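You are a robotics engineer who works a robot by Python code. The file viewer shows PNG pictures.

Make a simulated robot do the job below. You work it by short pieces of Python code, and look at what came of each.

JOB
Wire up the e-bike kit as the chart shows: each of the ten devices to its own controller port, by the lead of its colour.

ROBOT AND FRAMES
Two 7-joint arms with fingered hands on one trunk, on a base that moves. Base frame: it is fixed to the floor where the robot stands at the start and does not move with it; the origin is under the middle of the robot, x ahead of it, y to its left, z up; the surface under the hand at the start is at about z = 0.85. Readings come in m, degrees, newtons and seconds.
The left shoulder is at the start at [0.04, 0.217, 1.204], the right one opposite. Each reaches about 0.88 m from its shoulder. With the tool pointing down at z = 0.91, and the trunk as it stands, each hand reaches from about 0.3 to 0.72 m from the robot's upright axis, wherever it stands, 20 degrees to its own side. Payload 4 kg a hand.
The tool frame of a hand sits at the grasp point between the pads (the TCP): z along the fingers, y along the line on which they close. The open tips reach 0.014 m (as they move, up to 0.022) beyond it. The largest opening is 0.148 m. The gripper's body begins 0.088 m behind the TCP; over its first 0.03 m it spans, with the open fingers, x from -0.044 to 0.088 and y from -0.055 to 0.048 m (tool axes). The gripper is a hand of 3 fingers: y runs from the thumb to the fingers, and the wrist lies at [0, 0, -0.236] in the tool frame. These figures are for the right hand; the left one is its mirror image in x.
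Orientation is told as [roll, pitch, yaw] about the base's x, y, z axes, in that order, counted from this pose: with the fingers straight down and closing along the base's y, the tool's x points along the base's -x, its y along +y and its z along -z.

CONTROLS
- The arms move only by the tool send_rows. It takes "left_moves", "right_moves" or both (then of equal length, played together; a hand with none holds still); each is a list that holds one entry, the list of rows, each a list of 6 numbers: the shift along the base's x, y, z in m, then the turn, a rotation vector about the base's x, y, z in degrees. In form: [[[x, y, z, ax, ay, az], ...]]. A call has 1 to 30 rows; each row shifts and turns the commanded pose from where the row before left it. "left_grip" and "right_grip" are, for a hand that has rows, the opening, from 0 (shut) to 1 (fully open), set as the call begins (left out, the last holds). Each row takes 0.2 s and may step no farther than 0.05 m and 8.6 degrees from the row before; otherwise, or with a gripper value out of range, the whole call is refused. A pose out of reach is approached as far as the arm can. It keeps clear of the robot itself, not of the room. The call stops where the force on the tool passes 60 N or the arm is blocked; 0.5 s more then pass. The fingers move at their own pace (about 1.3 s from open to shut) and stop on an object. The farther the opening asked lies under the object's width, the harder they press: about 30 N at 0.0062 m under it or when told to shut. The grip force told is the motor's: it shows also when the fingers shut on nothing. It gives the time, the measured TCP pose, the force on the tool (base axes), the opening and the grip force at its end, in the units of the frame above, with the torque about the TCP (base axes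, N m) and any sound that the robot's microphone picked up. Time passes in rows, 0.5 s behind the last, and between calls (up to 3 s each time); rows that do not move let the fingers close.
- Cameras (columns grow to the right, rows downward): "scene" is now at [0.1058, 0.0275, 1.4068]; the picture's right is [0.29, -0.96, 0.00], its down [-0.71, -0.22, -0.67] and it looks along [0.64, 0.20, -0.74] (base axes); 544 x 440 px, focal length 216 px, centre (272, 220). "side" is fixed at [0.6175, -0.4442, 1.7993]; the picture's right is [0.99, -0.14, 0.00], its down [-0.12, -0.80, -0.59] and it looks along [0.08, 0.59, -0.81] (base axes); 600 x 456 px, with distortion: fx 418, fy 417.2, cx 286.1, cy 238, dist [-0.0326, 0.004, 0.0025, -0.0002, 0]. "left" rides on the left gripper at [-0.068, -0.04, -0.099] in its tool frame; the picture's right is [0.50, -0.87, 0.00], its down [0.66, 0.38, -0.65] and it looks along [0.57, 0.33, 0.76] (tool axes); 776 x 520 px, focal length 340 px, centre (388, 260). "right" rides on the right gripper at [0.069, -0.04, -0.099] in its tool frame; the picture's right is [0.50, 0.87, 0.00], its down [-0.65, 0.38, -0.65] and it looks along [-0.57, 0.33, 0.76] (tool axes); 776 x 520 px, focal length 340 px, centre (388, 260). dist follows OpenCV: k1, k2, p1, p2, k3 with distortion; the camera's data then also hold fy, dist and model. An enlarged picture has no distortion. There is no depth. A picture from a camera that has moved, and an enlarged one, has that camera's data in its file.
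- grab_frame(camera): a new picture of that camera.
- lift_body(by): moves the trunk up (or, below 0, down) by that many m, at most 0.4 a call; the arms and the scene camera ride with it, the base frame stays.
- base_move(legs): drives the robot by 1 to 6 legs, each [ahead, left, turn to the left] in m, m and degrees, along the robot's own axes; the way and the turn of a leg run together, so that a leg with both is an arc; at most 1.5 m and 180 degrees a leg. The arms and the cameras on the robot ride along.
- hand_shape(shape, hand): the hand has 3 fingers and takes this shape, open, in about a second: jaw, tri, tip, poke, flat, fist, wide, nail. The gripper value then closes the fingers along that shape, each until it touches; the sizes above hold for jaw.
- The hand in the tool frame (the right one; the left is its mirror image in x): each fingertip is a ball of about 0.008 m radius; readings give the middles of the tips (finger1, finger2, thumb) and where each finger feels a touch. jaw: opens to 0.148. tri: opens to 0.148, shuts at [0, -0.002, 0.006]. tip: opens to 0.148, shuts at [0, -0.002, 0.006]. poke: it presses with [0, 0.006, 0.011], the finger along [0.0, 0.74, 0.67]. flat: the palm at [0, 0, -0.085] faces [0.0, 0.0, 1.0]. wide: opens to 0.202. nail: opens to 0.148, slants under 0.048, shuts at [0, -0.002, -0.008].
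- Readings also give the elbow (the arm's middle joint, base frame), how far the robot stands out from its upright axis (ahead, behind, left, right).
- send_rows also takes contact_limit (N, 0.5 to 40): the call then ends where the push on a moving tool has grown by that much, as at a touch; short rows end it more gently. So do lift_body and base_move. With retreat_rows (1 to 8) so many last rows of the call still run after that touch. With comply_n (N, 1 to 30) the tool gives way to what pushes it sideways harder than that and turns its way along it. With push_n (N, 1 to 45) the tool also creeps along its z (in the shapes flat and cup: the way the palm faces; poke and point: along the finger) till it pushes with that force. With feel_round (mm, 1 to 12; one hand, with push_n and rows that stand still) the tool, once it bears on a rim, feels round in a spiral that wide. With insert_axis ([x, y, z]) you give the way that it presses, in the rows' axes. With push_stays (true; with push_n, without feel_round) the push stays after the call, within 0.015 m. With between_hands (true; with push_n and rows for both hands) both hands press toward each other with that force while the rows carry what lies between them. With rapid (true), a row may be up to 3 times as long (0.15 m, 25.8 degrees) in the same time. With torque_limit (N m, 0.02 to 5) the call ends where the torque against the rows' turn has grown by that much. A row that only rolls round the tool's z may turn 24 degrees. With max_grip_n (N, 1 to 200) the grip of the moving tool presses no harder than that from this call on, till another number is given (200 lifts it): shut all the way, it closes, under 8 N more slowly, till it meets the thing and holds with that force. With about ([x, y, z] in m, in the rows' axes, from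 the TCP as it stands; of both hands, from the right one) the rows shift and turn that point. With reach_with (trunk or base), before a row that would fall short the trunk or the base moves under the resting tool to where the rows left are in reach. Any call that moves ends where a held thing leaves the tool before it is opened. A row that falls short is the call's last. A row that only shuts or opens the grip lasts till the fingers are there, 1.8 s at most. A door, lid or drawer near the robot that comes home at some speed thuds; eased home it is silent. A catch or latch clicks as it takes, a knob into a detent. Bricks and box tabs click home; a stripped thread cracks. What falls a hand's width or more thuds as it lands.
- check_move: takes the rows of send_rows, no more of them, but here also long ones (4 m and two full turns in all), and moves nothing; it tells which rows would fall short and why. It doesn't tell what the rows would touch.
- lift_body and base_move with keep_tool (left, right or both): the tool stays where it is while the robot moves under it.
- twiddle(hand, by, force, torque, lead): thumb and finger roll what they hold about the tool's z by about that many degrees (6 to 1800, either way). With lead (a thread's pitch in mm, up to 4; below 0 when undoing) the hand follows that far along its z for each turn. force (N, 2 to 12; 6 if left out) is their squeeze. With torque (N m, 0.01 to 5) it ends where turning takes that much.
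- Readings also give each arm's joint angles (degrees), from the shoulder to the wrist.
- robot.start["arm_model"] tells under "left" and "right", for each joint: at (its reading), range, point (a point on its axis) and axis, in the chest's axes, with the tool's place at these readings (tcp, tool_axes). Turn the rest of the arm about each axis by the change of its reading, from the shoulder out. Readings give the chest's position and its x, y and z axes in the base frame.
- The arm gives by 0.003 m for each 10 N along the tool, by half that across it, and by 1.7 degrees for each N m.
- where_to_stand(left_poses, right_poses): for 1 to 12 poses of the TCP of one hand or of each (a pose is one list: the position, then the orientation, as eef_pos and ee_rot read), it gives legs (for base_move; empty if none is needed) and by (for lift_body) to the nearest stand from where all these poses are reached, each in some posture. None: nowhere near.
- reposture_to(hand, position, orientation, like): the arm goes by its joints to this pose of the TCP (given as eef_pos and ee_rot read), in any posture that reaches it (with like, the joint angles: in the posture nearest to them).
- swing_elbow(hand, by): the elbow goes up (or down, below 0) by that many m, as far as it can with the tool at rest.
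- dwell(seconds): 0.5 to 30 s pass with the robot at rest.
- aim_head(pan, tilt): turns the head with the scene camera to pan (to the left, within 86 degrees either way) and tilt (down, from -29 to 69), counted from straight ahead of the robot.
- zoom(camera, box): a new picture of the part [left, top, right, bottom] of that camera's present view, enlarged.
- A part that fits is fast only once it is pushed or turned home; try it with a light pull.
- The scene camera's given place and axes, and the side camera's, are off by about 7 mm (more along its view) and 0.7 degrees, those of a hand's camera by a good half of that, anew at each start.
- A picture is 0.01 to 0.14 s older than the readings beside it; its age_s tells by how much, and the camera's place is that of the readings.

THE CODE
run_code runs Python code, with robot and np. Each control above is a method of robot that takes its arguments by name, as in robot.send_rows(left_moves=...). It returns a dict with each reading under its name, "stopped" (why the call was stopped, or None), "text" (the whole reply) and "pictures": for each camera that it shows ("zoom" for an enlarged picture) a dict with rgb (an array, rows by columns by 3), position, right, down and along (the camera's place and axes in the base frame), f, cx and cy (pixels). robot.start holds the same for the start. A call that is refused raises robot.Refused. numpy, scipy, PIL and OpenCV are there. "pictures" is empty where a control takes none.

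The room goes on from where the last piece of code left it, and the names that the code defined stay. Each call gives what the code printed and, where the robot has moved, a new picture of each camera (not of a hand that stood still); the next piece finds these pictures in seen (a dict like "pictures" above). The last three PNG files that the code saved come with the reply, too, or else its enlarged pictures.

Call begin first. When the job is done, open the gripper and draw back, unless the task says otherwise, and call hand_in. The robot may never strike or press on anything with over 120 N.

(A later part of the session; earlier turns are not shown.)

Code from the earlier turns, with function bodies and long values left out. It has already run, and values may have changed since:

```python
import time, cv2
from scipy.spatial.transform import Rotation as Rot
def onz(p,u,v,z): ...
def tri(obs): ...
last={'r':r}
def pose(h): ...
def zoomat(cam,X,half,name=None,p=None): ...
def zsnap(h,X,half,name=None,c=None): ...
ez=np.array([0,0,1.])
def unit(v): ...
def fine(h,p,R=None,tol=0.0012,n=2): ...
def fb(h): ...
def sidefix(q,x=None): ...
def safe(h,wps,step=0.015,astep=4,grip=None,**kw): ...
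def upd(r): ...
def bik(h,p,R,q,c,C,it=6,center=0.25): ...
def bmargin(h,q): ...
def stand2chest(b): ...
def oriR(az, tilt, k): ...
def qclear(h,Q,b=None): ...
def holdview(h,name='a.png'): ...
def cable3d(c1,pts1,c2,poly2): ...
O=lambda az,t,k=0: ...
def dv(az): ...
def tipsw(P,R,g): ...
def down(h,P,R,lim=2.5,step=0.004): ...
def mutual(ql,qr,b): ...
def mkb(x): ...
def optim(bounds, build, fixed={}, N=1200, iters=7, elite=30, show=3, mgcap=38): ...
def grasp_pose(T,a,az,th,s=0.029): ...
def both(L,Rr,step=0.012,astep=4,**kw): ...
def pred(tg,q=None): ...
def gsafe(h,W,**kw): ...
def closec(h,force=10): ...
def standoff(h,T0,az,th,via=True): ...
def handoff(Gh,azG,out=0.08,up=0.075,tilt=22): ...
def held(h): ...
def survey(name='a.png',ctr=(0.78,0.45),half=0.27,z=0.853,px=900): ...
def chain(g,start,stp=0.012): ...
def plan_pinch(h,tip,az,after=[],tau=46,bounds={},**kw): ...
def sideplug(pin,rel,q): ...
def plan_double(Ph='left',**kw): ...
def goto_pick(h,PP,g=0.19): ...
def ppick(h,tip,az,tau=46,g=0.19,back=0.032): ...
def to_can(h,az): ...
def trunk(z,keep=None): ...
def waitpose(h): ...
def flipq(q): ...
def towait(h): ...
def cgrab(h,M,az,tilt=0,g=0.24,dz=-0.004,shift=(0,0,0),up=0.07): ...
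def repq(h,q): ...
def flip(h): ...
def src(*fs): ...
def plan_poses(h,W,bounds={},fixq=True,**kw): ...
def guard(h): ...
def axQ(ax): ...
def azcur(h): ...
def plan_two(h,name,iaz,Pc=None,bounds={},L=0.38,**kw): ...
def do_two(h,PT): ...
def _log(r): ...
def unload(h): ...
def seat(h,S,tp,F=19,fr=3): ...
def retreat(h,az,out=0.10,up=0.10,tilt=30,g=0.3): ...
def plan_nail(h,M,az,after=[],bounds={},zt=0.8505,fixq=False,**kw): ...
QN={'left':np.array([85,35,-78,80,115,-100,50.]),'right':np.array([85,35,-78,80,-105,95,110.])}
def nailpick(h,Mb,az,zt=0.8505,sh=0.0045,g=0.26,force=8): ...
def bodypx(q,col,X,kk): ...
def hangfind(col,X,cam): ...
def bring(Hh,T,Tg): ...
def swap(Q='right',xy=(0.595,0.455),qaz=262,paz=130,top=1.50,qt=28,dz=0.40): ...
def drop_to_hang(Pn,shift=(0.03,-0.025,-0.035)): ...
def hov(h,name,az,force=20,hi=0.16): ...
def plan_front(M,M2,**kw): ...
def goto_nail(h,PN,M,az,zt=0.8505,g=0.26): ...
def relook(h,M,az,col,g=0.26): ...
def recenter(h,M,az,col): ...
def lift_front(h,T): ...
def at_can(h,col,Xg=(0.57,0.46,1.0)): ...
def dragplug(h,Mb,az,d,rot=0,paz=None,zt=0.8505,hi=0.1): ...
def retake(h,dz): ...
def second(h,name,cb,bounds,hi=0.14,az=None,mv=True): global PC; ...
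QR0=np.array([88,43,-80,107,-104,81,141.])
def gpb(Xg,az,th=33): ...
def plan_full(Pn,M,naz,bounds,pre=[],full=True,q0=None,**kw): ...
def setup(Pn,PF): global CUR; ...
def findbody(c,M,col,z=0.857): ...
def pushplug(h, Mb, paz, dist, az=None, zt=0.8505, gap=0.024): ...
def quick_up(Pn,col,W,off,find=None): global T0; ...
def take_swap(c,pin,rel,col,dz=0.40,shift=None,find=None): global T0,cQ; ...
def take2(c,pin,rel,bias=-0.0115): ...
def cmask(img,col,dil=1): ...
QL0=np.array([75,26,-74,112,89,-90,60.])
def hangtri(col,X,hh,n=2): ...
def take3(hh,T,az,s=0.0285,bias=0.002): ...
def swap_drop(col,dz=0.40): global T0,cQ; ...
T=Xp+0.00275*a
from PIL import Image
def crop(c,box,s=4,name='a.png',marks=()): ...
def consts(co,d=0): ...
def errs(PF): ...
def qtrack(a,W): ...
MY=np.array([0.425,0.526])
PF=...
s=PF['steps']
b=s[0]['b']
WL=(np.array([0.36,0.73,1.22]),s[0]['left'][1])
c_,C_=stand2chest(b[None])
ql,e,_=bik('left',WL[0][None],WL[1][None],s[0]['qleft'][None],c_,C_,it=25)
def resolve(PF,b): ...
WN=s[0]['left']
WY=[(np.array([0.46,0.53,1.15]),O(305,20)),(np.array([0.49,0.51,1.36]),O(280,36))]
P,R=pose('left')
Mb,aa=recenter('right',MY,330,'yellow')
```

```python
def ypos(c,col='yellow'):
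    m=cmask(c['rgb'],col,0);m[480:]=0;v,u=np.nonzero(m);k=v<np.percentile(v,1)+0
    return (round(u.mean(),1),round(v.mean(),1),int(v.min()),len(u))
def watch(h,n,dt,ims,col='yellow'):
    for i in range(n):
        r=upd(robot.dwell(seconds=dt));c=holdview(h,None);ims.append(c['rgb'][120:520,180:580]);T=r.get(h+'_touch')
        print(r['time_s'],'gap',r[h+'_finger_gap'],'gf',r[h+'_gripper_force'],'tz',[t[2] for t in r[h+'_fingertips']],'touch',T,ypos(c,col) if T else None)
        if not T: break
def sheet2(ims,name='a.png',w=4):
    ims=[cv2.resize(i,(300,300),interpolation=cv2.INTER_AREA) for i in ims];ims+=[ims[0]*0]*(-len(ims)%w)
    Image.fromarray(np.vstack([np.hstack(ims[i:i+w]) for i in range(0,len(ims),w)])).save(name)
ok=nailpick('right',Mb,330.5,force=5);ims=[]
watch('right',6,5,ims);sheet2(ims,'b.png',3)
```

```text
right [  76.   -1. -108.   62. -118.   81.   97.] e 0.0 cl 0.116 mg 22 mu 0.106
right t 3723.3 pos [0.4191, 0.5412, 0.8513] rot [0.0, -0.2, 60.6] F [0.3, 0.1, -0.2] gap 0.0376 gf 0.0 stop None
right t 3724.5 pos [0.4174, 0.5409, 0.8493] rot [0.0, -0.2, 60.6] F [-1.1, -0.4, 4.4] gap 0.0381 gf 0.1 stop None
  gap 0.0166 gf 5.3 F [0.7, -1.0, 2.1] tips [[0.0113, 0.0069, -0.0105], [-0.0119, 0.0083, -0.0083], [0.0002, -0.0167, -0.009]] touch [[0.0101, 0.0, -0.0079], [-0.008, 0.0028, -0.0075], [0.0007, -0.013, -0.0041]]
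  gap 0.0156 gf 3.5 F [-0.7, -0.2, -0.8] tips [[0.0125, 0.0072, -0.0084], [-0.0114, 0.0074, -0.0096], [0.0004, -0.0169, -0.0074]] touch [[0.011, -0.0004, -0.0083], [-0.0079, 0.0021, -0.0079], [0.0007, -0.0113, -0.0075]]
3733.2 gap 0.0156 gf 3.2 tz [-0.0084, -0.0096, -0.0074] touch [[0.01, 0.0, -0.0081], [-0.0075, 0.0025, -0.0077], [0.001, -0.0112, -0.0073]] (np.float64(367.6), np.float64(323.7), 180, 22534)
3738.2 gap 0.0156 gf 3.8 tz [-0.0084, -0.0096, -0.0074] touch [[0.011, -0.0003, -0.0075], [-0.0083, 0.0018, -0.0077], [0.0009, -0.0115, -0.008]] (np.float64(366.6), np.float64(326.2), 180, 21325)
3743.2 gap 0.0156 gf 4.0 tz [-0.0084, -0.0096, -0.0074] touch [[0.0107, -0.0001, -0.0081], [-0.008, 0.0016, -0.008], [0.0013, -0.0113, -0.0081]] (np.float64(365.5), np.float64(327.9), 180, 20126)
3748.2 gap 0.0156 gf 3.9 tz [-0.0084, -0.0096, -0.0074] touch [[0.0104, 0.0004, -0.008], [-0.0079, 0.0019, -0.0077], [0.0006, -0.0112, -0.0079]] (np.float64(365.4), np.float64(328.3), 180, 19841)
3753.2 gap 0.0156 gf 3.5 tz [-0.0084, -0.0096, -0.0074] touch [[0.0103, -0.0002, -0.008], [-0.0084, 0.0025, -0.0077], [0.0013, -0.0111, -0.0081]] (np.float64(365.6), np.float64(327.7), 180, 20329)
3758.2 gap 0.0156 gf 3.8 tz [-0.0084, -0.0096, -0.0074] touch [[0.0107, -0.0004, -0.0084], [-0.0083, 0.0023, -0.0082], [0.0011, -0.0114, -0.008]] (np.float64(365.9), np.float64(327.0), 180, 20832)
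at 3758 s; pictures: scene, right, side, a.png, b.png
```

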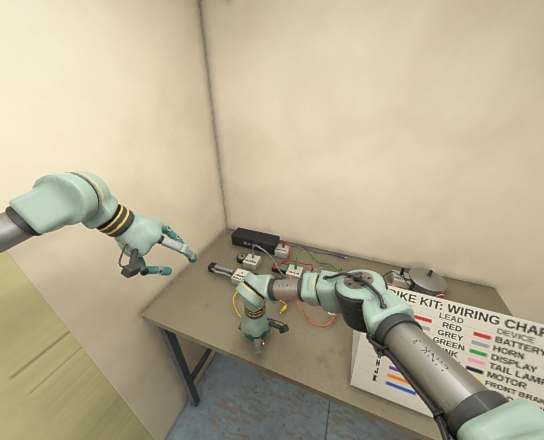

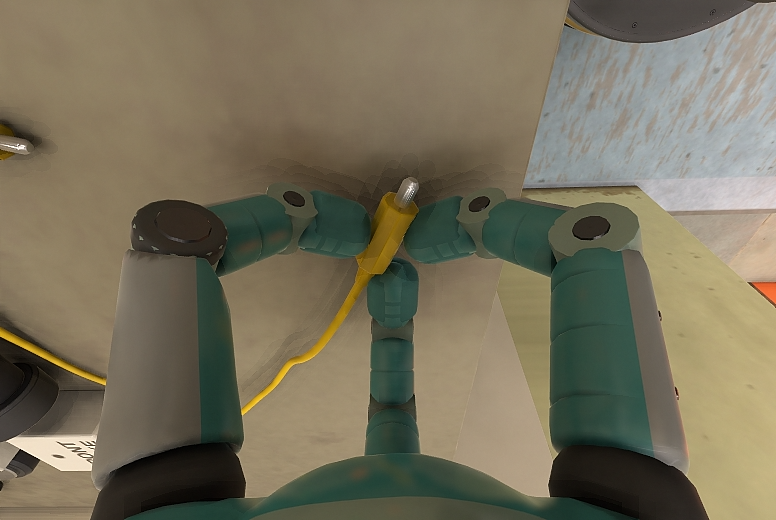

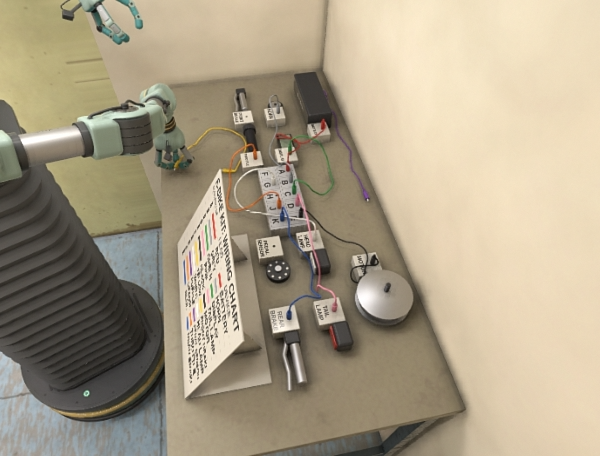

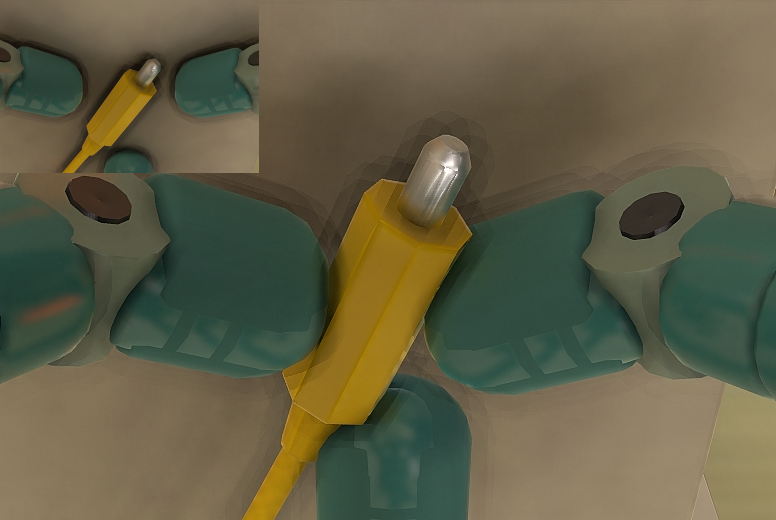

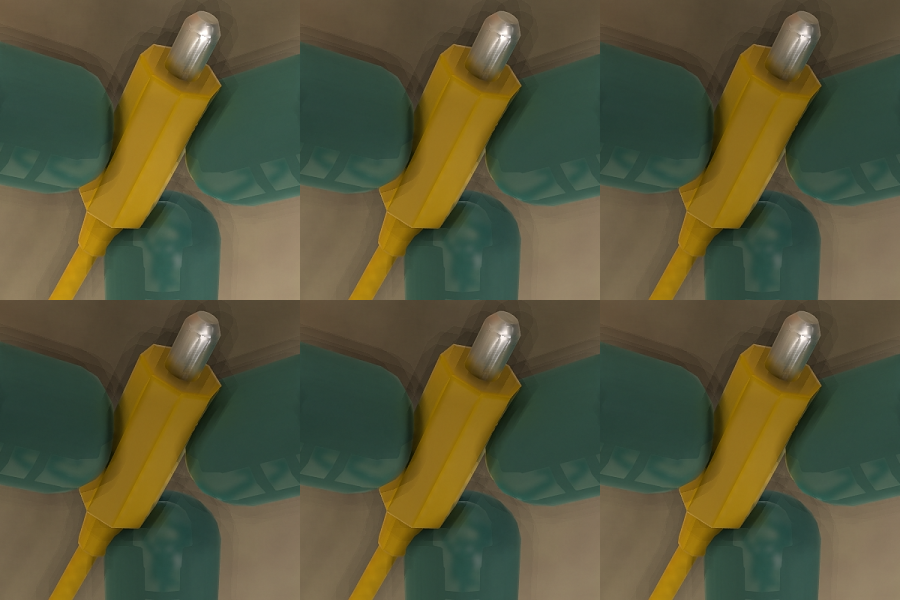

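```python
def plugmark(c,col):
    m=cmask(c['rgb'],col,0);m=cv2.morphologyEx(m,cv2.MORPH_CLOSE,np.ones((7,7),np.uint8));m=cv2.morphologyEx(m,cv2.MORPH_OPEN,cv2.getStructuringElement(cv2.MORPH_ELLIPSE,(51,51)))
    v,u=np.nonzero(m)
    return np.array([u.mean(),v.mean(),v.min(),v.max()]) if len(u)>3000 else np.full(4,np.nan)
def stage(h,W,col,m0,ims,lim=22,**kw):
    for w in W:
        safe(h,[w],**dict(dict(step=0.015,astep=4),**kw));r=last['r'];c=holdview(h,None);ims.append(c['rgb'][120:520,180:580]);d=plugmark(c,col)-m0
        print(r['time_s'],pose(h)[0].round(3),'gap',r[h+'_finger_gap'],'gf',r[h+'_gripper_force'],'d',d.round(1),r.get(h+'_touch'))
        if not held(h) or not np.abs(d[:2]).max()<lim: return False
    return True
c0=holdview('right',None);m0=plugmark(c0,'yellow');ims=[c0['rgb'][120:520,180:580]];print(m0)
W1=[(np.array([0.43,0.545,0.93]),O(320,12)),(np.array([0.45,0.55,1.0]),O(308,24)),(np.array([0.47,0.55,1.08]),O(296,34))]
pred({'right':W1})
print(stage('right',W1,'yellow',m0,ims));sheet2(ims,'a.png',4)
```

```text
[371.7529 321.4322 211.     424.    ]
right [ 81.  20. -84.  74. -97.  76. 116.] e 0.0 cl 0.118 mg 25 mu 0.119
3759.9 [0.43  0.544 0.93 ] gap 0.0156 gf 3.2 d [-5.1  5.2  4.  13. ] [[0.0113, -0.0006, -0.0082], [-0.0076, 0.0022, -0.0079], [0.0008, -0.0116, -0.0084]]
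3761.4 [0.451 0.549 1.001] gap 0.0156 gf 3.9 d [  1.9  -4.  -11.   12. ] [[0.011, -0.0005, -0.0077], [-0.0085, 0.0025, -0.0079], [0.0018, -0.0104, -0.0075]]
3763.2 [0.47  0.552 1.079] gap 0.0156 gf 3.3 d [ 4.6  1.2 -5.  17. ] [[0.011, 0.0003, -0.0082], [-0.0085, 0.0008, -0.0078], [0.0004, -0.0105, -0.0081]]
True
at 3763 s; pictures: scene, right, side, a.png
```

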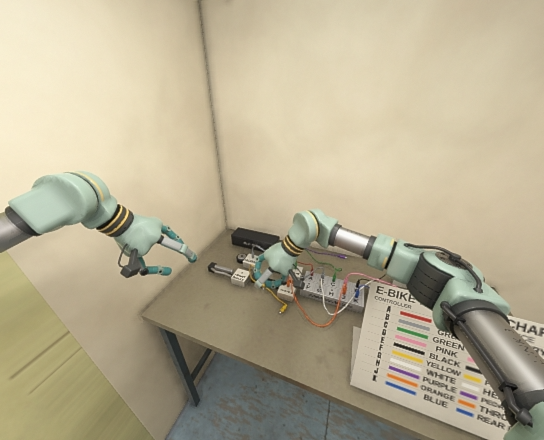

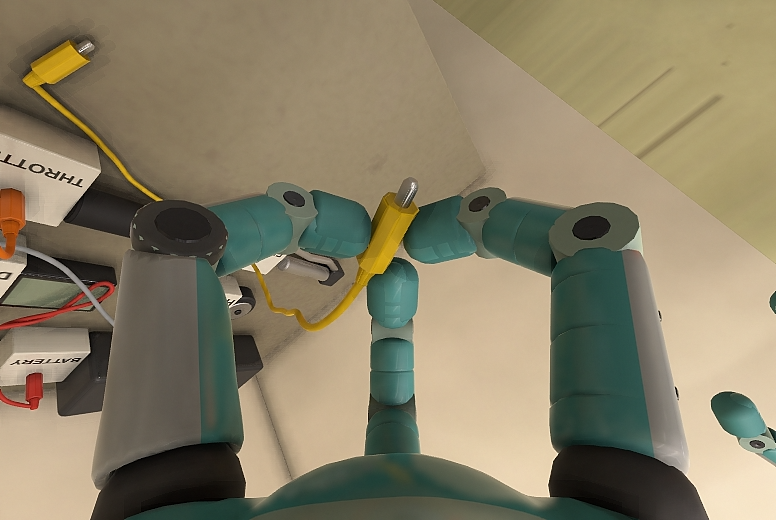

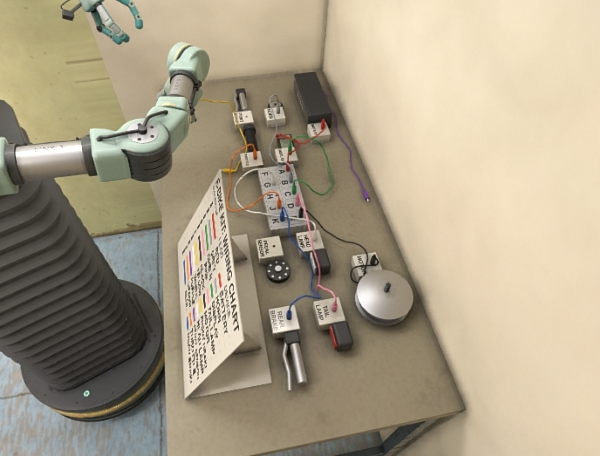

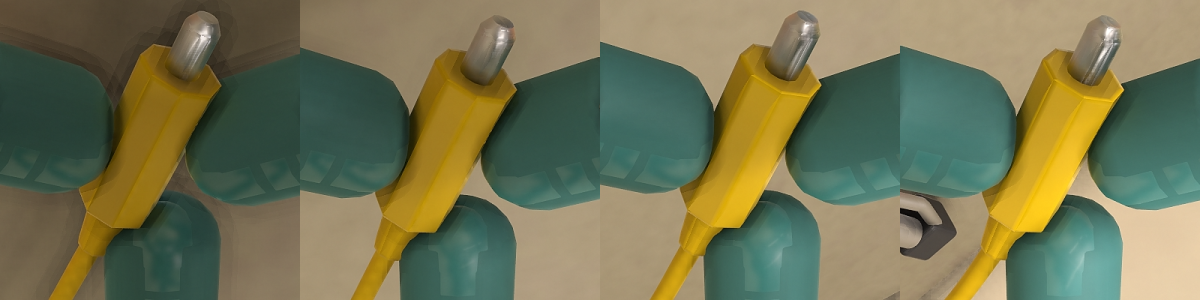

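```python
H=CUR['H'];print(CUR)
W2=[(np.array([0.49,0.54,1.22]),O(285,38)),(np.array([0.50,0.53,1.36]),O(278,40)),(H+[0,-0.02,0.51],O(CUR['paz'],40))]
pred({'right':W2,'left':[WN]})
ok=stage('right',W2,'yellow',m0,ims,lim=25);sheet2(ims,'b.png',4)
if ok:
    gsafe('left',[(WN[0],O(CUR['qaz'],38))],step=0.025,astep=6)
    T0=hangfind('yellow',H+[0,0,0.02],'left');T0=bring('right',T0,H);guard('right')
    c=standoff('left',T0,CUR['qaz'],33,via=False);fb('right')
    cc=holdview('right',None);print(plugmark(cc,'yellow')-m0)
```

```text
{'H': array([0.5   , 0.54  , 0.9916]), 'qaz': 160, 'paz': 271.12142063166425, 'Pn': 'right', 'Q': 'left', 'b': array([-0.045,  0.29 , 24.   ,  1.333])}
right [123.  16. -84.  51. -88. 102. 128.] e 0.0 cl 0.139 mg 38 mu 0.162
left [ 87.  47. -75. 120. 106. -85.  50.] e 0.0 cl 0.071 mg 24 mu 0.2
3765.8 [0.489 0.539 1.22 ] gap 0.0156 gf 3.4 d [-1.4  4.3 -2.  20. ] [[0.0114, 0.0004, -0.0086], [-0.0085, 0.0017, -0.008], [0.0013, -0.0113, -0.0082]]
3768.9 [0.501 0.529 1.359] gap 0.0133 gf 2.7 d [nan nan nan nan] [[0.0115, 0.0, -0.0056], None, [0.0042, -0.011, -0.0025]]
at 3769 s; pictures: scene, right, side, b.png
```

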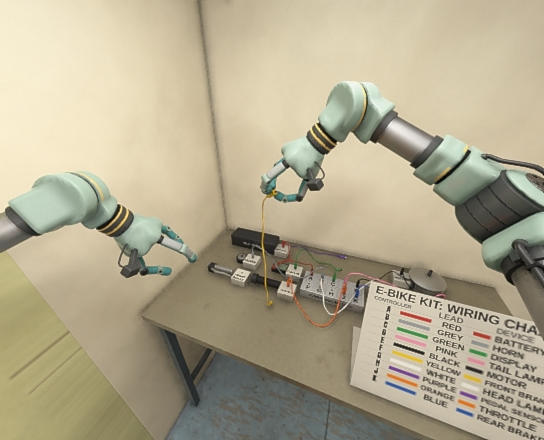

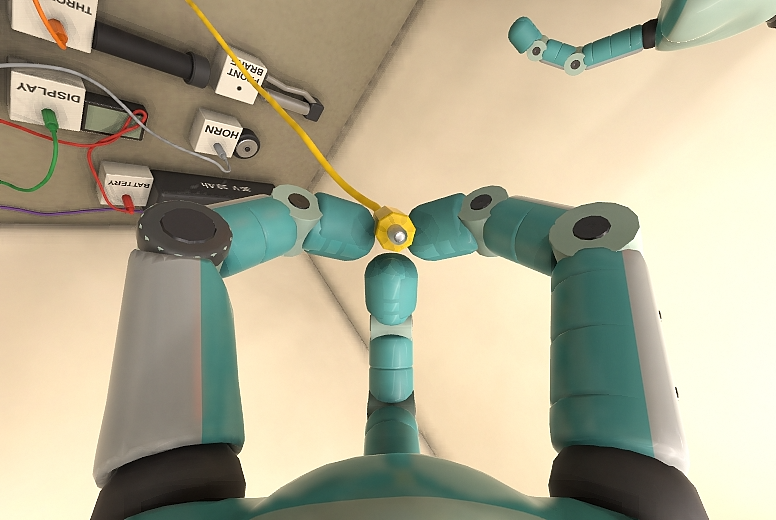

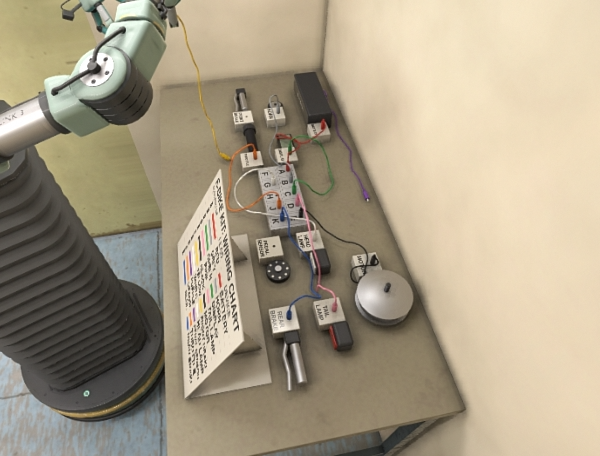

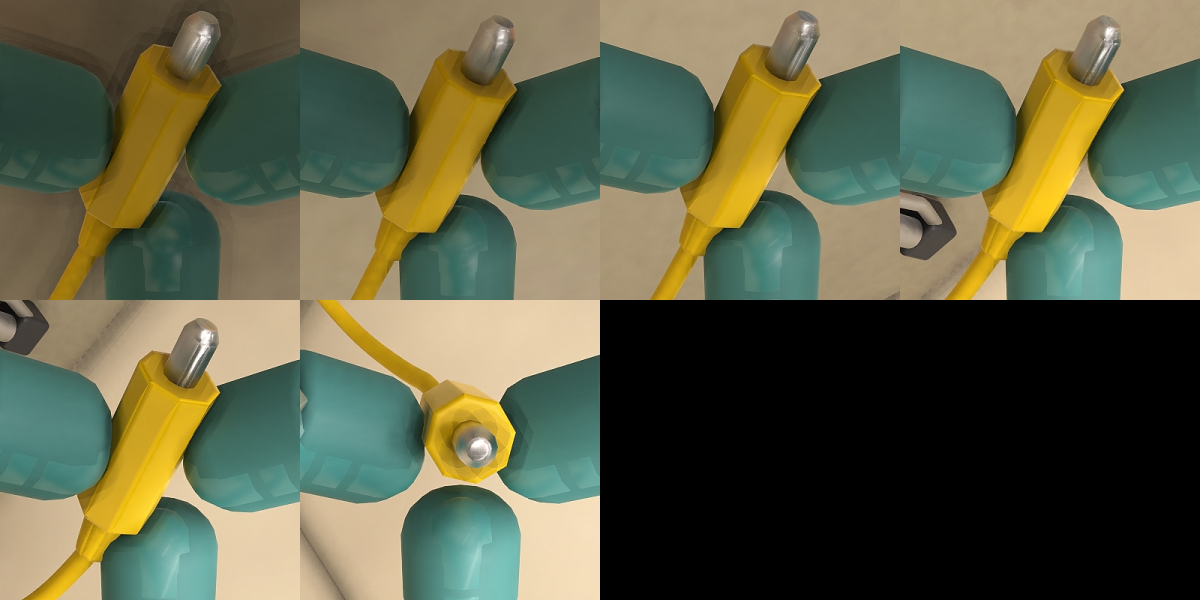

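```python
ims=[]
for i in range(3):
    r=upd(robot.dwell(seconds=0.7));c=holdview('right',None);ims.append(c['rgb'][120:520,180:580]);print(r['time_s'],r['right_finger_gap'],r['right_gripper_force'],r['right_fingertips'],r.get('right_touch'),ypos(c))
sheet2(ims,'a.png',3)
q=survey('b.png',(0.55,0.58),0.2,px=700)
```

```text
3770.7 0.0136 3.0 [[0.0113, 0.0065, -0.0084], [-0.009, 0.0053, -0.0097], [-0.0004, -0.0165, -0.0088]] [[0.0109, -0.0001, -0.004], None, [0.0049, -0.0109, -0.0021]] (np.float64(319.3), np.float64(220.1), 0, 15875)
3771.4 0.0136 2.7 [[0.0113, 0.0065, -0.0084], [-0.009, 0.0053, -0.0097], [-0.0004, -0.0165, -0.0088]] [[0.0108, -0.0003, -0.0043], None, [0.0047, -0.0106, -0.0017]] (np.float64(319.4), np.float64(220.1), 0, 15880)
3772.1 0.0136 2.8 [[0.0113, 0.0065, -0.0084], [-0.009, 0.0053, -0.0097], [-0.0004, -0.0165, -0.0088]] [[0.0103, 0.0001, -0.0044], None, [0.0053, -0.0109, -0.0022]] (np.float64(319.0), np.float64(220.3), 0, 15814)
at 3772 s; pictures: scene, side, a.png, b.png
```

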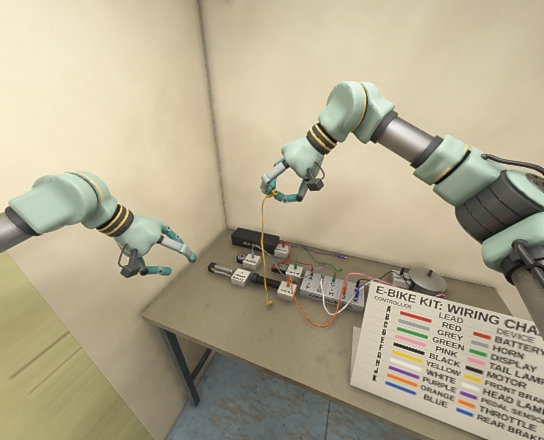

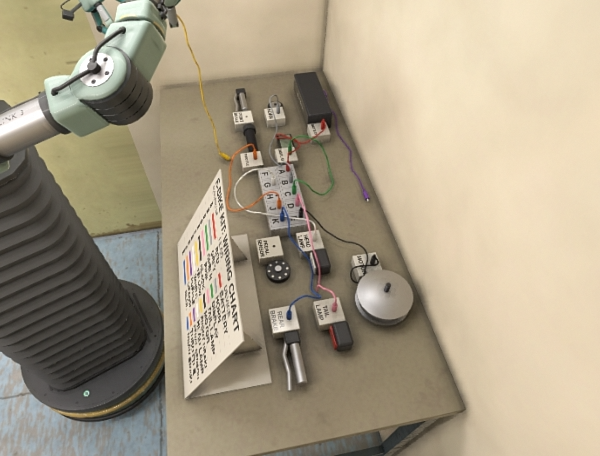

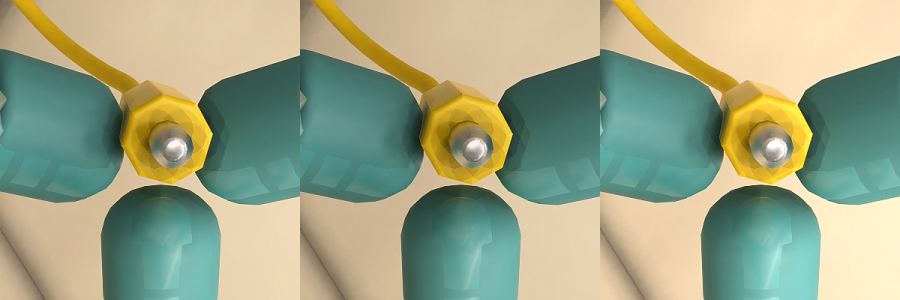

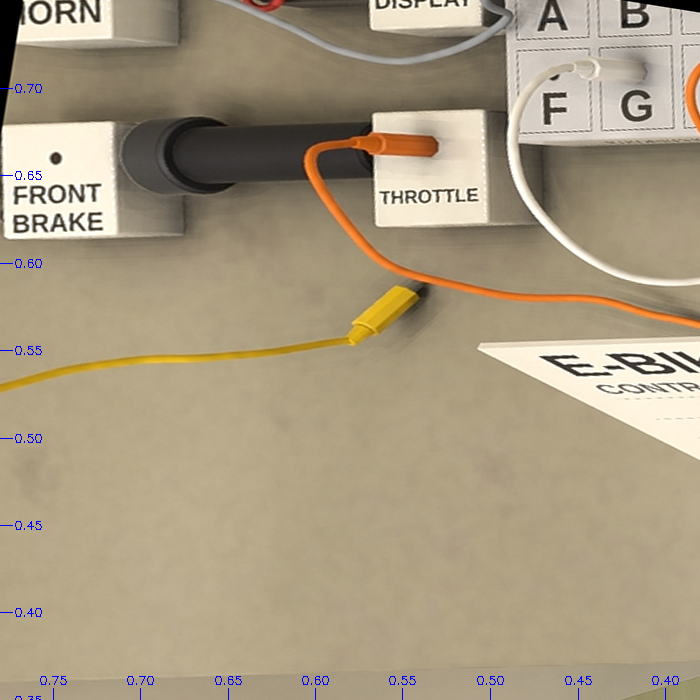

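```python
def still(h):
    r=last['r'];c=holdview(h,None);T=r.get(h+'_touch');print(r['time_s'],'gap',r[h+'_finger_gap'],'gf',r[h+'_gripper_force'],T,ypos(c));ims.append(c['rgb'][120:520,180:580])
    if not T: raise Exception('lost')
P,R=pose('right');Pl,Rl=pose('left')
H=np.array([0.535,0.545,0.955])
WNl=(H+dv(160)*0.14+[0,0,0.17],O(160,38))
pred({'right':[(np.array([0.52,0.535,1.47]),R)],'left':[WNl]})
r=both([WNl],[(np.array([0.52,0.535,1.47]),R)],step=0.009,astep=4);still('right')
upd(robot.dwell(seconds=1.0));still('right');sheet2(ims,'b.png',3)
qs=sidefix(zoomat('side',H+[0,0,0.02],40,'c.png'));ql=zsnap('left',H+[0,0,0.02],110,'a.png')
```

```text
right [119.  12. -83.  42. -89. 105. 113.] e 0.0 cl 0.151 mg 30 mu 0.221
left [ 75.  44. -74. 119.  87. -79.  54.] e 0.0 cl 0.07 mg 25 mu 0.217
3777.0 gap 0.0129 gf 3.7 [[0.0101, -0.0006, -0.0057], None, [0.0052, -0.011, -0.0031]] (np.float64(344.8), np.float64(226.3), 0, 18263)
3778.1 gap 0.0131 gf 5.0 [[0.0105, 0.0008, -0.007], None, [0.0054, -0.0111, -0.0024]] (np.float64(355.1), np.float64(227.0), 0, 18798)
at 3779 s; pictures: scene, right, left, side, b.png, c.png, a.png
```

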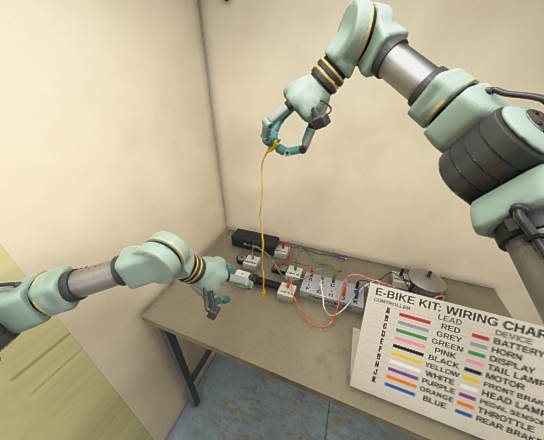

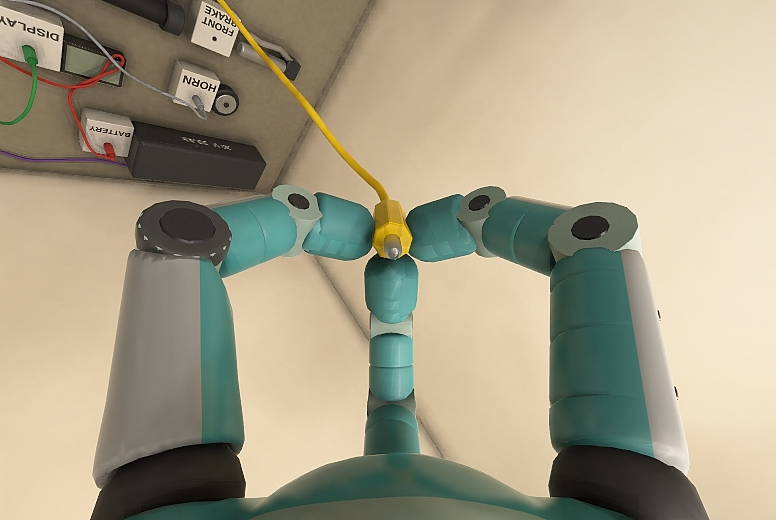

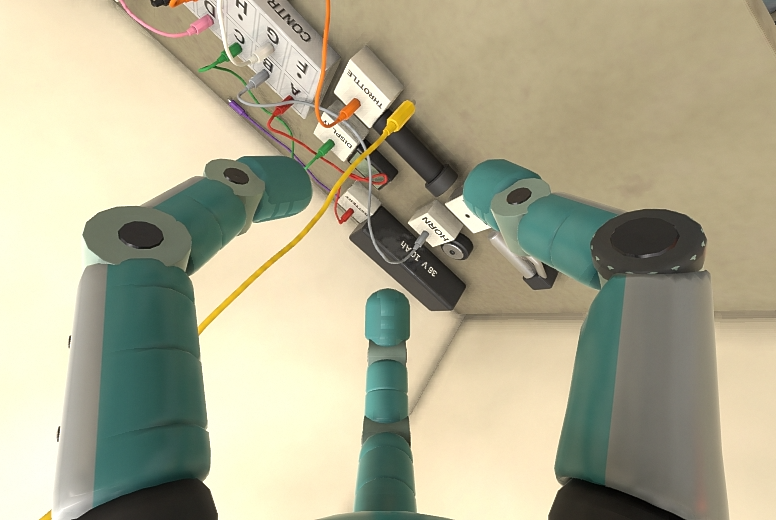

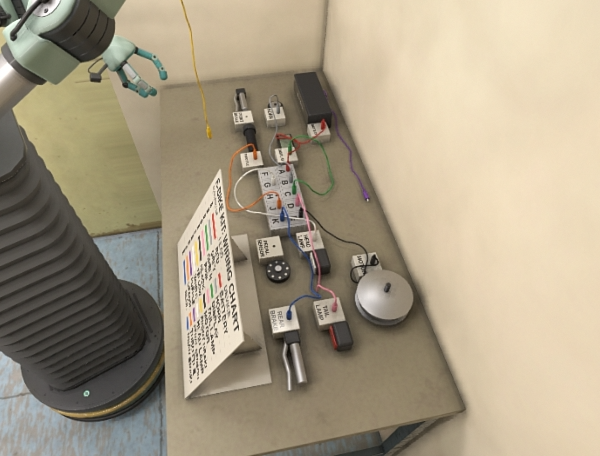

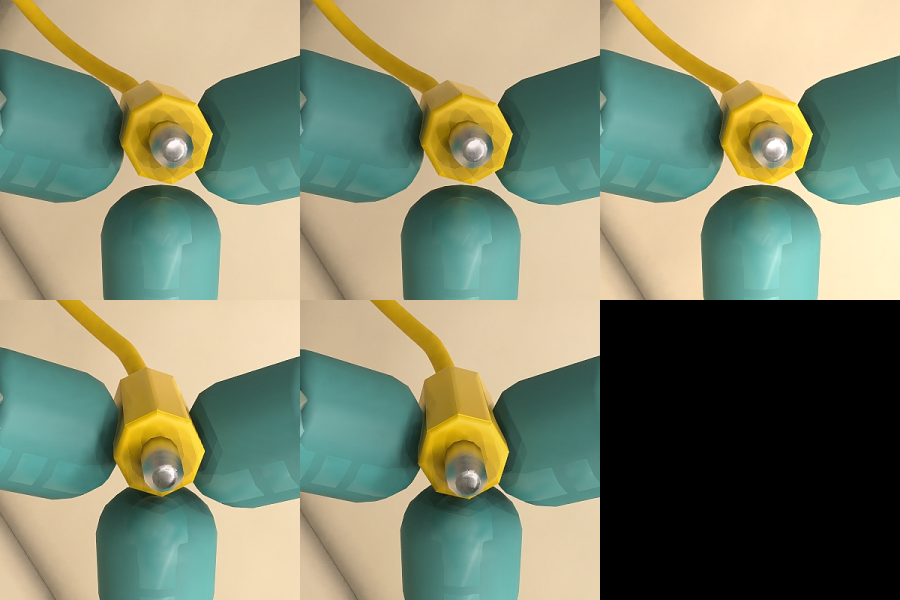

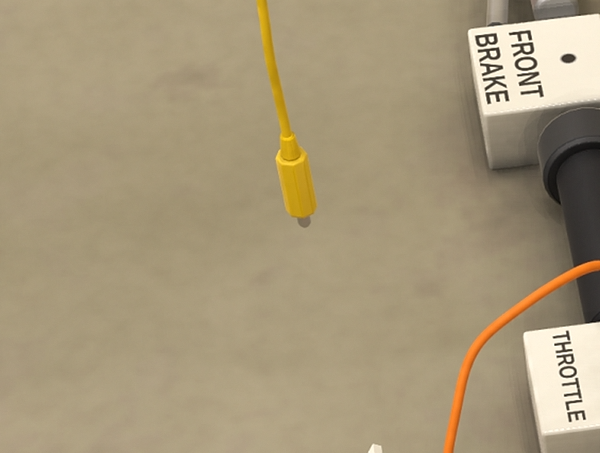

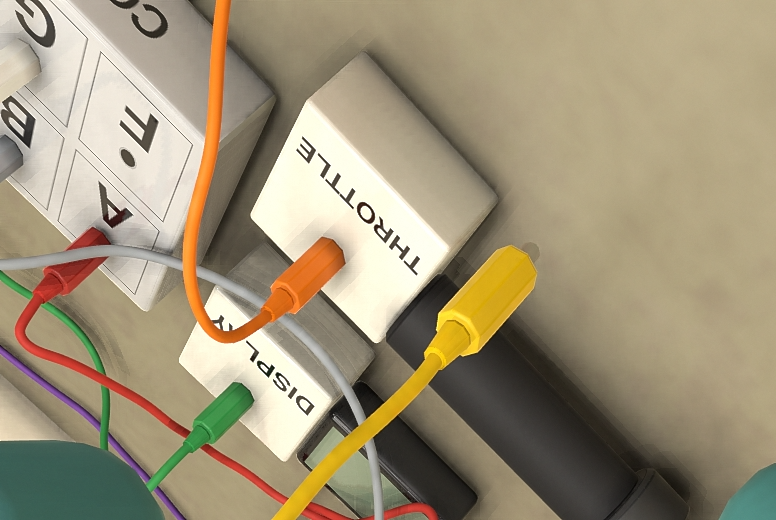

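```python
A,e1=tri([(qs,304,220),(ql,530,251)]);B,e2=tri([(qs,288,137),(ql,436,358)]);print(A,e1,B,e2,unit(A-B),np.linalg.norm(A-B))
T0=A-[0,0,0.00275]
Pg,Rg=grasp_pose(T0,-ez,160,33);Pv=Pg-Rg[:,2]*0.06+dv(160)*0.012
gsafe('left',[(Pv,Rg)],step=0.014,astep=5,grip=0.42);still('right')
T=hangtri('yellow',T0+[0,0,0.022],'left');print(T-T0)
c=zsnap('left',T0+[0,0,0.025],150,'b.png')
if np.linalg.norm(T-T0)<0.015:
    c=take3('left',T,160);still('right')
```

```text
[0.5377 0.5661 0.9325] [0.0035, 0.0035] [0.538  0.5659 0.9776] [0.0043, 0.0043] [-0.0076  0.003  -1.    ] 0.04502487481920884
left [ 65.  28. -74.  92.  80. -73.  38.] e 0.0 cl 0.12 mg 33 mu 0.211
   HEARD thud
STOP stopped in row 6 (right hand): the held thing left the tool; the commanded pose is now the measured one
Traceback (most recent call last):
  File "code345", line 4, in <module>
    gsafe('left',[(Pv,Rg)],step=0.014,astep=5,grip=0.42);still('right')
                                                         ~~~~~^^^^^^^^^
  File "code344", line 2, in still
    r=last['r'];c=holdview(h,None);T=r.get(h+'_touch');print(r['time_s'],'gap',r[h+'_finger_gap'],'gf',r[h+'_gripper_force'],T,ypos(c));ims.append(c['rgb'][120:520,180:580])
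                                                                                                                               ~~~~^^^
  File "code340", line 2, in ypos
    m=cmask(c['rgb'],col,0);m[480:]=0;v,u=np.nonzero(m);k=v<np.percentile(v,1)+0
                                                            ~~~~~~~~~~~~~^^^^^
IndexError: index 0 is out of bounds for axis 0 with size 0
at 3784 s; pictures: scene, right, left, side, 3132_zoom.png
```

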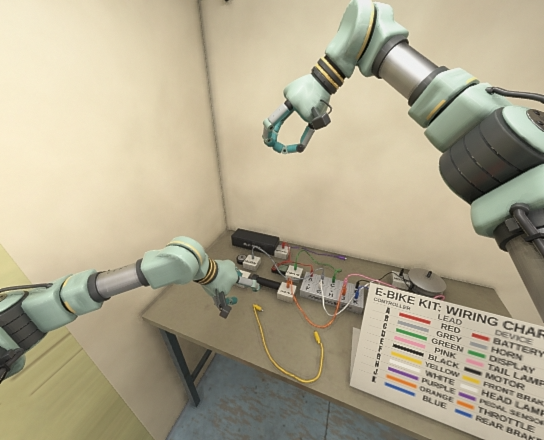

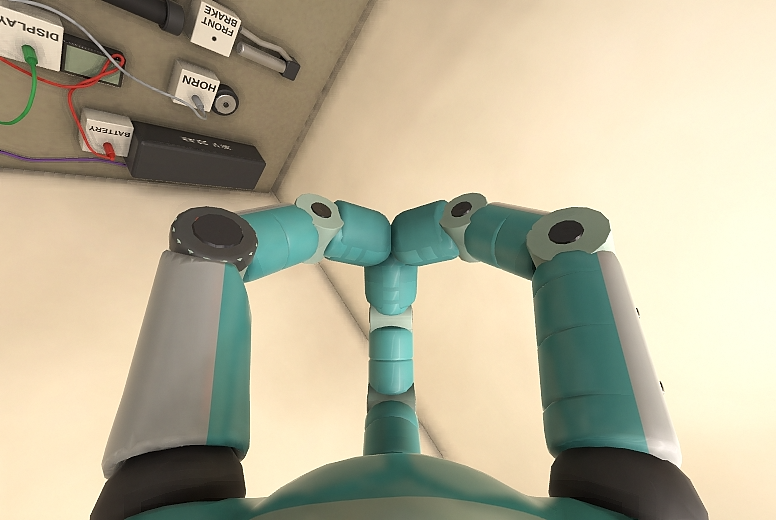

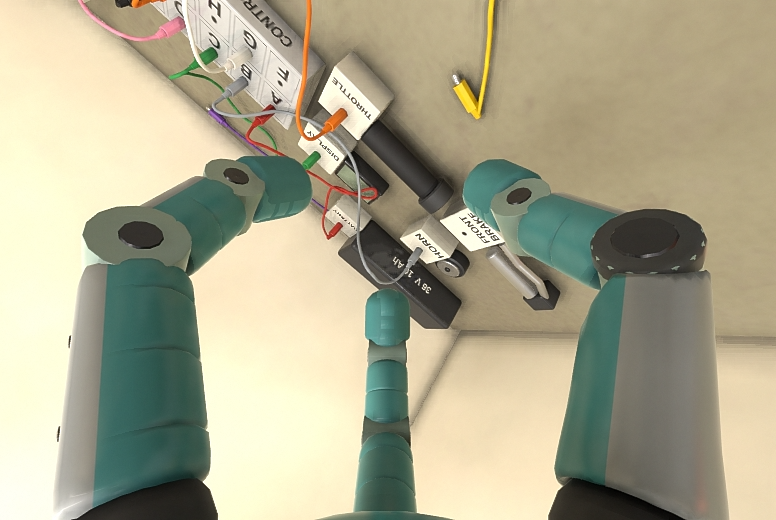

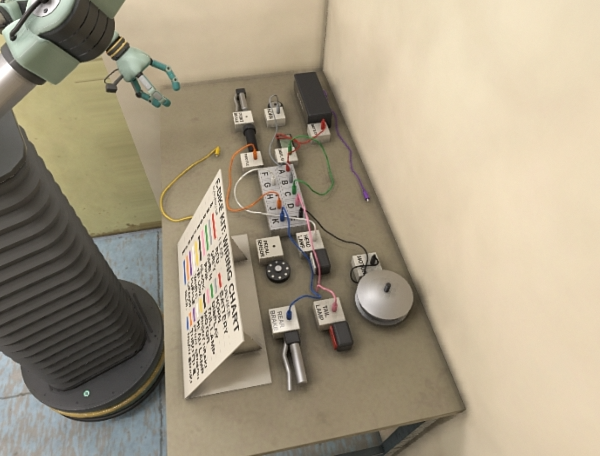

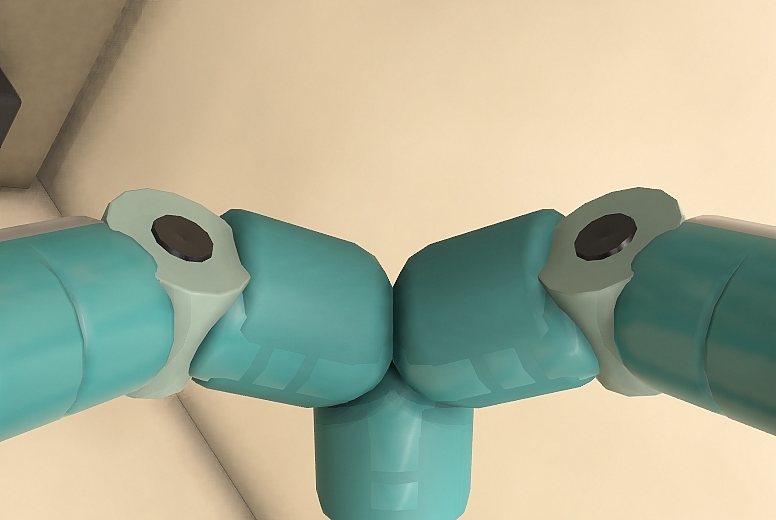

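```python
q=survey('a.png',(0.52,0.47),0.2,px=800)
qq=zoomat('scene',np.array([0.47,0.43,0.855]),75,'b.png')
ql=zsnap('left',np.array([0.54,0.58,0.857]),60,'c.png')
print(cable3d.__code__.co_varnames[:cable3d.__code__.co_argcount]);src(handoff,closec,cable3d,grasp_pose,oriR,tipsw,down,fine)
```

```text
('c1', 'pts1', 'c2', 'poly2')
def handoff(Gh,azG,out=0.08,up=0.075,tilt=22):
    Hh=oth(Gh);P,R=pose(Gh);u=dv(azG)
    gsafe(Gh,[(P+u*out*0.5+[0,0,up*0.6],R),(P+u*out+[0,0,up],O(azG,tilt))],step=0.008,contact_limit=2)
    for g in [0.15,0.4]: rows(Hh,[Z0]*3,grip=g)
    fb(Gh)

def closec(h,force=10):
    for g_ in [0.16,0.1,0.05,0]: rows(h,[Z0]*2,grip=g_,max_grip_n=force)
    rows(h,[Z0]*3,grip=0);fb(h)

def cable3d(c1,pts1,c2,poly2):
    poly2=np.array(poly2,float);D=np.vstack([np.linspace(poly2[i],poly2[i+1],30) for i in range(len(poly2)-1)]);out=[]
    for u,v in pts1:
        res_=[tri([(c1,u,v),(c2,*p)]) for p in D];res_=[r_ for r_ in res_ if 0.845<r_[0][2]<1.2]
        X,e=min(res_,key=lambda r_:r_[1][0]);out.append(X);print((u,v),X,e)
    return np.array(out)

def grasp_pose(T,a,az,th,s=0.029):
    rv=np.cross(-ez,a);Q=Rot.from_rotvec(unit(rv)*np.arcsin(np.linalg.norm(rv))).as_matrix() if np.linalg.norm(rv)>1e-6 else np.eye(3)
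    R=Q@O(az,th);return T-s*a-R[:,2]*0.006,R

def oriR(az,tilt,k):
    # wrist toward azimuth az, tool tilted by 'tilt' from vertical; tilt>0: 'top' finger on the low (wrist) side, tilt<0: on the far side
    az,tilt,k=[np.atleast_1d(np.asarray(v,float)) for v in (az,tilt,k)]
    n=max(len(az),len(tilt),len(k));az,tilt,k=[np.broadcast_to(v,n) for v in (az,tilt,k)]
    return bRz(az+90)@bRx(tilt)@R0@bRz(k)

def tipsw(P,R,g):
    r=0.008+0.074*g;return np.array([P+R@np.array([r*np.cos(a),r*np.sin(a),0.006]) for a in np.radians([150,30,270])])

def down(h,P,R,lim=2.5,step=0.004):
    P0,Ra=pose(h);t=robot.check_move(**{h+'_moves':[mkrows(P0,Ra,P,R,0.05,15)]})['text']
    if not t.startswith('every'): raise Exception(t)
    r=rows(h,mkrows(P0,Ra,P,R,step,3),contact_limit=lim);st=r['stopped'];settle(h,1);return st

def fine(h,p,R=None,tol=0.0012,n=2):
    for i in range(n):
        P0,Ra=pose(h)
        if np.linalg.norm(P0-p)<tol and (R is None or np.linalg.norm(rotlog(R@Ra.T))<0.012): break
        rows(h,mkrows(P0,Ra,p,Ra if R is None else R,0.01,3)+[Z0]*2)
at 3784 s; pictures: a.png, b.png, c.png
```

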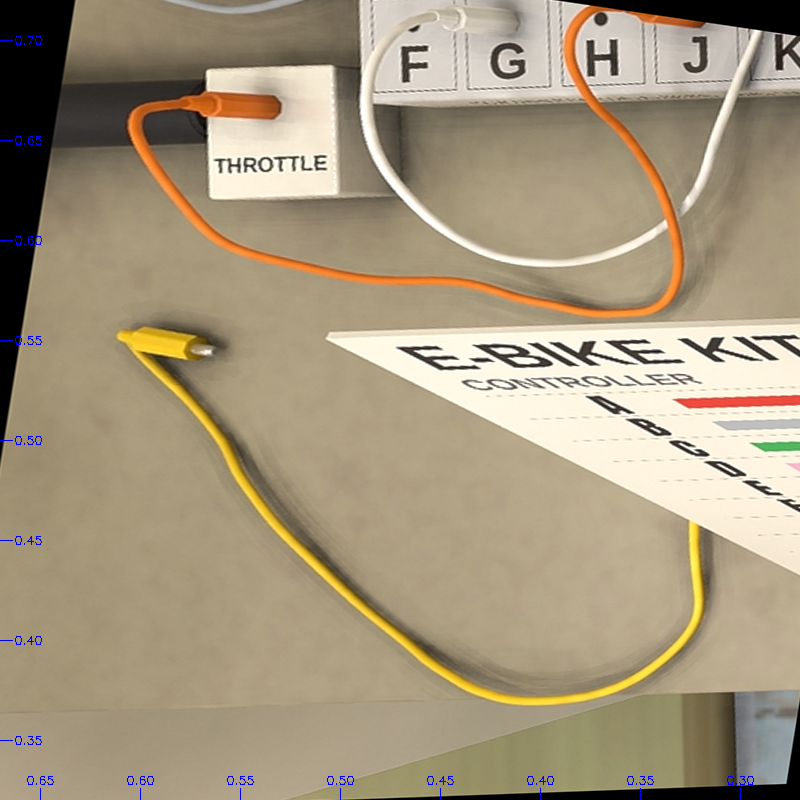

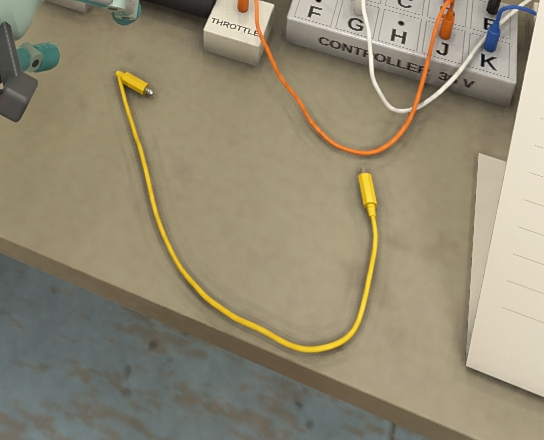

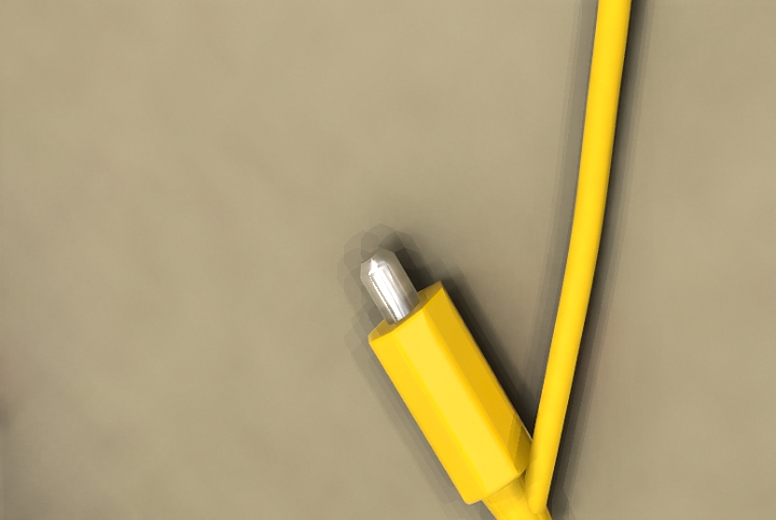

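```python
M1=onz(qq,367,190,0.857);print(M1,onz(qq,365,168,0.857),onz(qq,372,217,0.857))
def OL(th,lean,sg):
    # thumb azimuth th; relief toward th+90*sg; lean the wrist toward the relief so that the relief points down
    th=np.atleast_1d(np.asarray(th,float));ra=np.radians(th+90*sg);ax=np.c_[-np.sin(ra),np.cos(ra),0*ra]
    R=Rot.from_rotvec(ax*np.radians(lean)).as_matrix()@oriR(th,0,0)
    return R[0] if len(R)==1 else R
print(OL(90,85,1).round(2))
MY=M1[:2].copy();H=np.array([0.55,0.55,0.95])
def swapW(H,qaz,paz,lth,Q='right'):
    s=1 if Q=='left' else -1;sg=-s
    O_=lambda a,t:(oriR(a,t,0) if np.ndim(a) else O(a,t))
    Qs=[(H+[0,0.03*s,0.16],O_(qaz,33)),(H+[0,0.09*s,0.30],O_(qaz,33)),(H+[0,0.07*s,0.45],O_(qaz,36)),(H+[-0.01,0.0,0.55],O_(qaz,38))]
    Ps=[(H+[0,-0.11*s,0.47],OL(lth,80,sg)),(H+[0,-0.17*s,0.33],OL(lth+15*sg,55,sg)),(H+[0,-0.12*s,0.21],O_((paz+lth)/2+15*sg,20)),(H+[-0.02,-0.04*s,0.15],O_(paz,28))]
    return Qs,Ps
def build(x):
    b=mkb(x);th=x['th'];n=len(b);T=lambda v:np.tile(np.array(v,float),(n,1));M=lambda z,dx=0,dy=0:T([MY[0]+dx,MY[1]+dy,z])
    Rq=oriR(x['qaz'],33,0);Rt=lambda R:np.tile(R,(n,1,1))
    st=[dict(b=b,left=(M(1.0),Rt(O(92,0))),right=(T([0.45,0.12,1.33]),oriR(x['qaz'],38,0))),dict(b=b,left=(M(0.85),Rt(O(92,0))),allow=0.02),dict(b=b,left=(M(0.97,0.03,0.06),Rt(OL(92,25,1)))),
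        dict(b=b,left=(T([0.55,0.48,1.12]),OL((92+th)/2,55,1))),dict(b=b,left=(T([0.55,0.53,1.28]),OL(th,75,1))),
        dict(b=b,left=(T(H+[0,0,0.53]),OL(th,85,1)),right=(H+np.c_[np.cos(np.radians(x['qaz'])),np.sin(np.radians(x['qaz'])),0*th]*0.14+[0,0,0.19],Rq)),dict(b=b,right=(T(H+[0,0,0.034]),Rq))]
    Qs,Ps=swapW(H,x['qaz'],x['paz'],th)
    st+=[dict(b=b,right=(T(a[0]),a[1]),left=(T(p[0]),p[1])) for a,p in zip(Qs,Ps)]+[dict(b=b,left=(T(H+[0,0,0.08]),oriR(x['paz'],33,0)))]
    return st,0*th
PF=optim(dict(bx=(0,0.2),by=(0.25,0.6),bh=(-35,35),bz=(1.25,1.333),th=(50,100),qaz=(235,290),paz=(130,180)),build,fixed={'left':QN['left'],'right':QR0},N=600,iters=7)
errs(PF)
```

```text
[0.5313 0.3596 0.857 ] [0.552  0.3661 0.857 ] [0.5083 0.35   0.857 ]
[[ 0.09 -0.    1.  ]
 [-0.   -1.   -0.  ]
 [ 1.    0.   -0.09]]
score 25.0 mg 19 cl 0.037 mu 0.147 err 0.0000 b [ 0.022  0.294 14.533  1.332] {'bx': 0.05, 'by': 0.29, 'bh': 14.53, 'bz': 1.33, 'th': 59.52, 'qaz': 270.88, 'paz': 132.56}
   left [  75.    1.  -85.   74.  110. -110.    5.] [ 75.  41. -87.  95. 101. -60.   6.]
   right [103.  76. -67. 116. -84. 104. 121.] [122.  -4. -77.  34. -93. 107. 120.]
[('left', np.float64(0.0), np.float64(0.0), np.float64(0.039), np.float64(24.0)), ('right', np.float64(0.0), np.float64(0.0), np.float64(0.211), np.float64(28.0))]
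[('left', np.float64(0.0), np.float64(0.0), np.float64(0.017), np.float64(19.0))]
[('left', np.float64(0.0), np.float64(0.0), np.float64(0.096), np.float64(37.0))]
[('left', np.float64(0.0), np.float64(0.0), np.float64(0.133), np.float64(19.0))]
[('left', np.float64(0.0), np.float64(0.0), np.float64(0.092), np.float64(21.0))]
[('left', np.float64(0.0), np.float64(0.0), np.float64(0.093), np.float64(30.0)), ('right', np.float64(0.0), np.float64(0.0), np.float64(0.086), np.float64(25.0))]
[('right', np.float64(0.0), np.float64(0.0), np.float64(0.054), np.float64(27.0))]
[('left', np.float64(0.0), np.float64(0.0), np.float64(0.068), np.float64(40.0)), ('right', np.float64(0.0), np.float64(0.0), np.float64(0.107), np.float64(24.0))]
[('left', np.float64(0.0), np.float64(0.0), np.float64(0.068), np.float64(39.0)), ('right', np.float64(0.0), np.float64(0.0), np.float64(0.183), np.float64(27.0))]
[('left', np.float64(0.0), np.float64(0.0), np.float64(0.146), np.float64(24.0)), ('right', np.float64(0.0), np.float64(0.0), np.float64(0.181), np.float64(36.0))]
[('left', np.float64(0.0), np.float64(0.0), np.float64(0.121), np.float64(46.0)), ('right', np.float64(0.0), np.float64(0.0), np.float64(0.108), np.float64(19.0))]
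[('left', np.float64(0.0), np.float64(0.0), np.float64(0.141), np.float64(49.0))]
at 3784 s; pictures: none, as the robot has not moved
```

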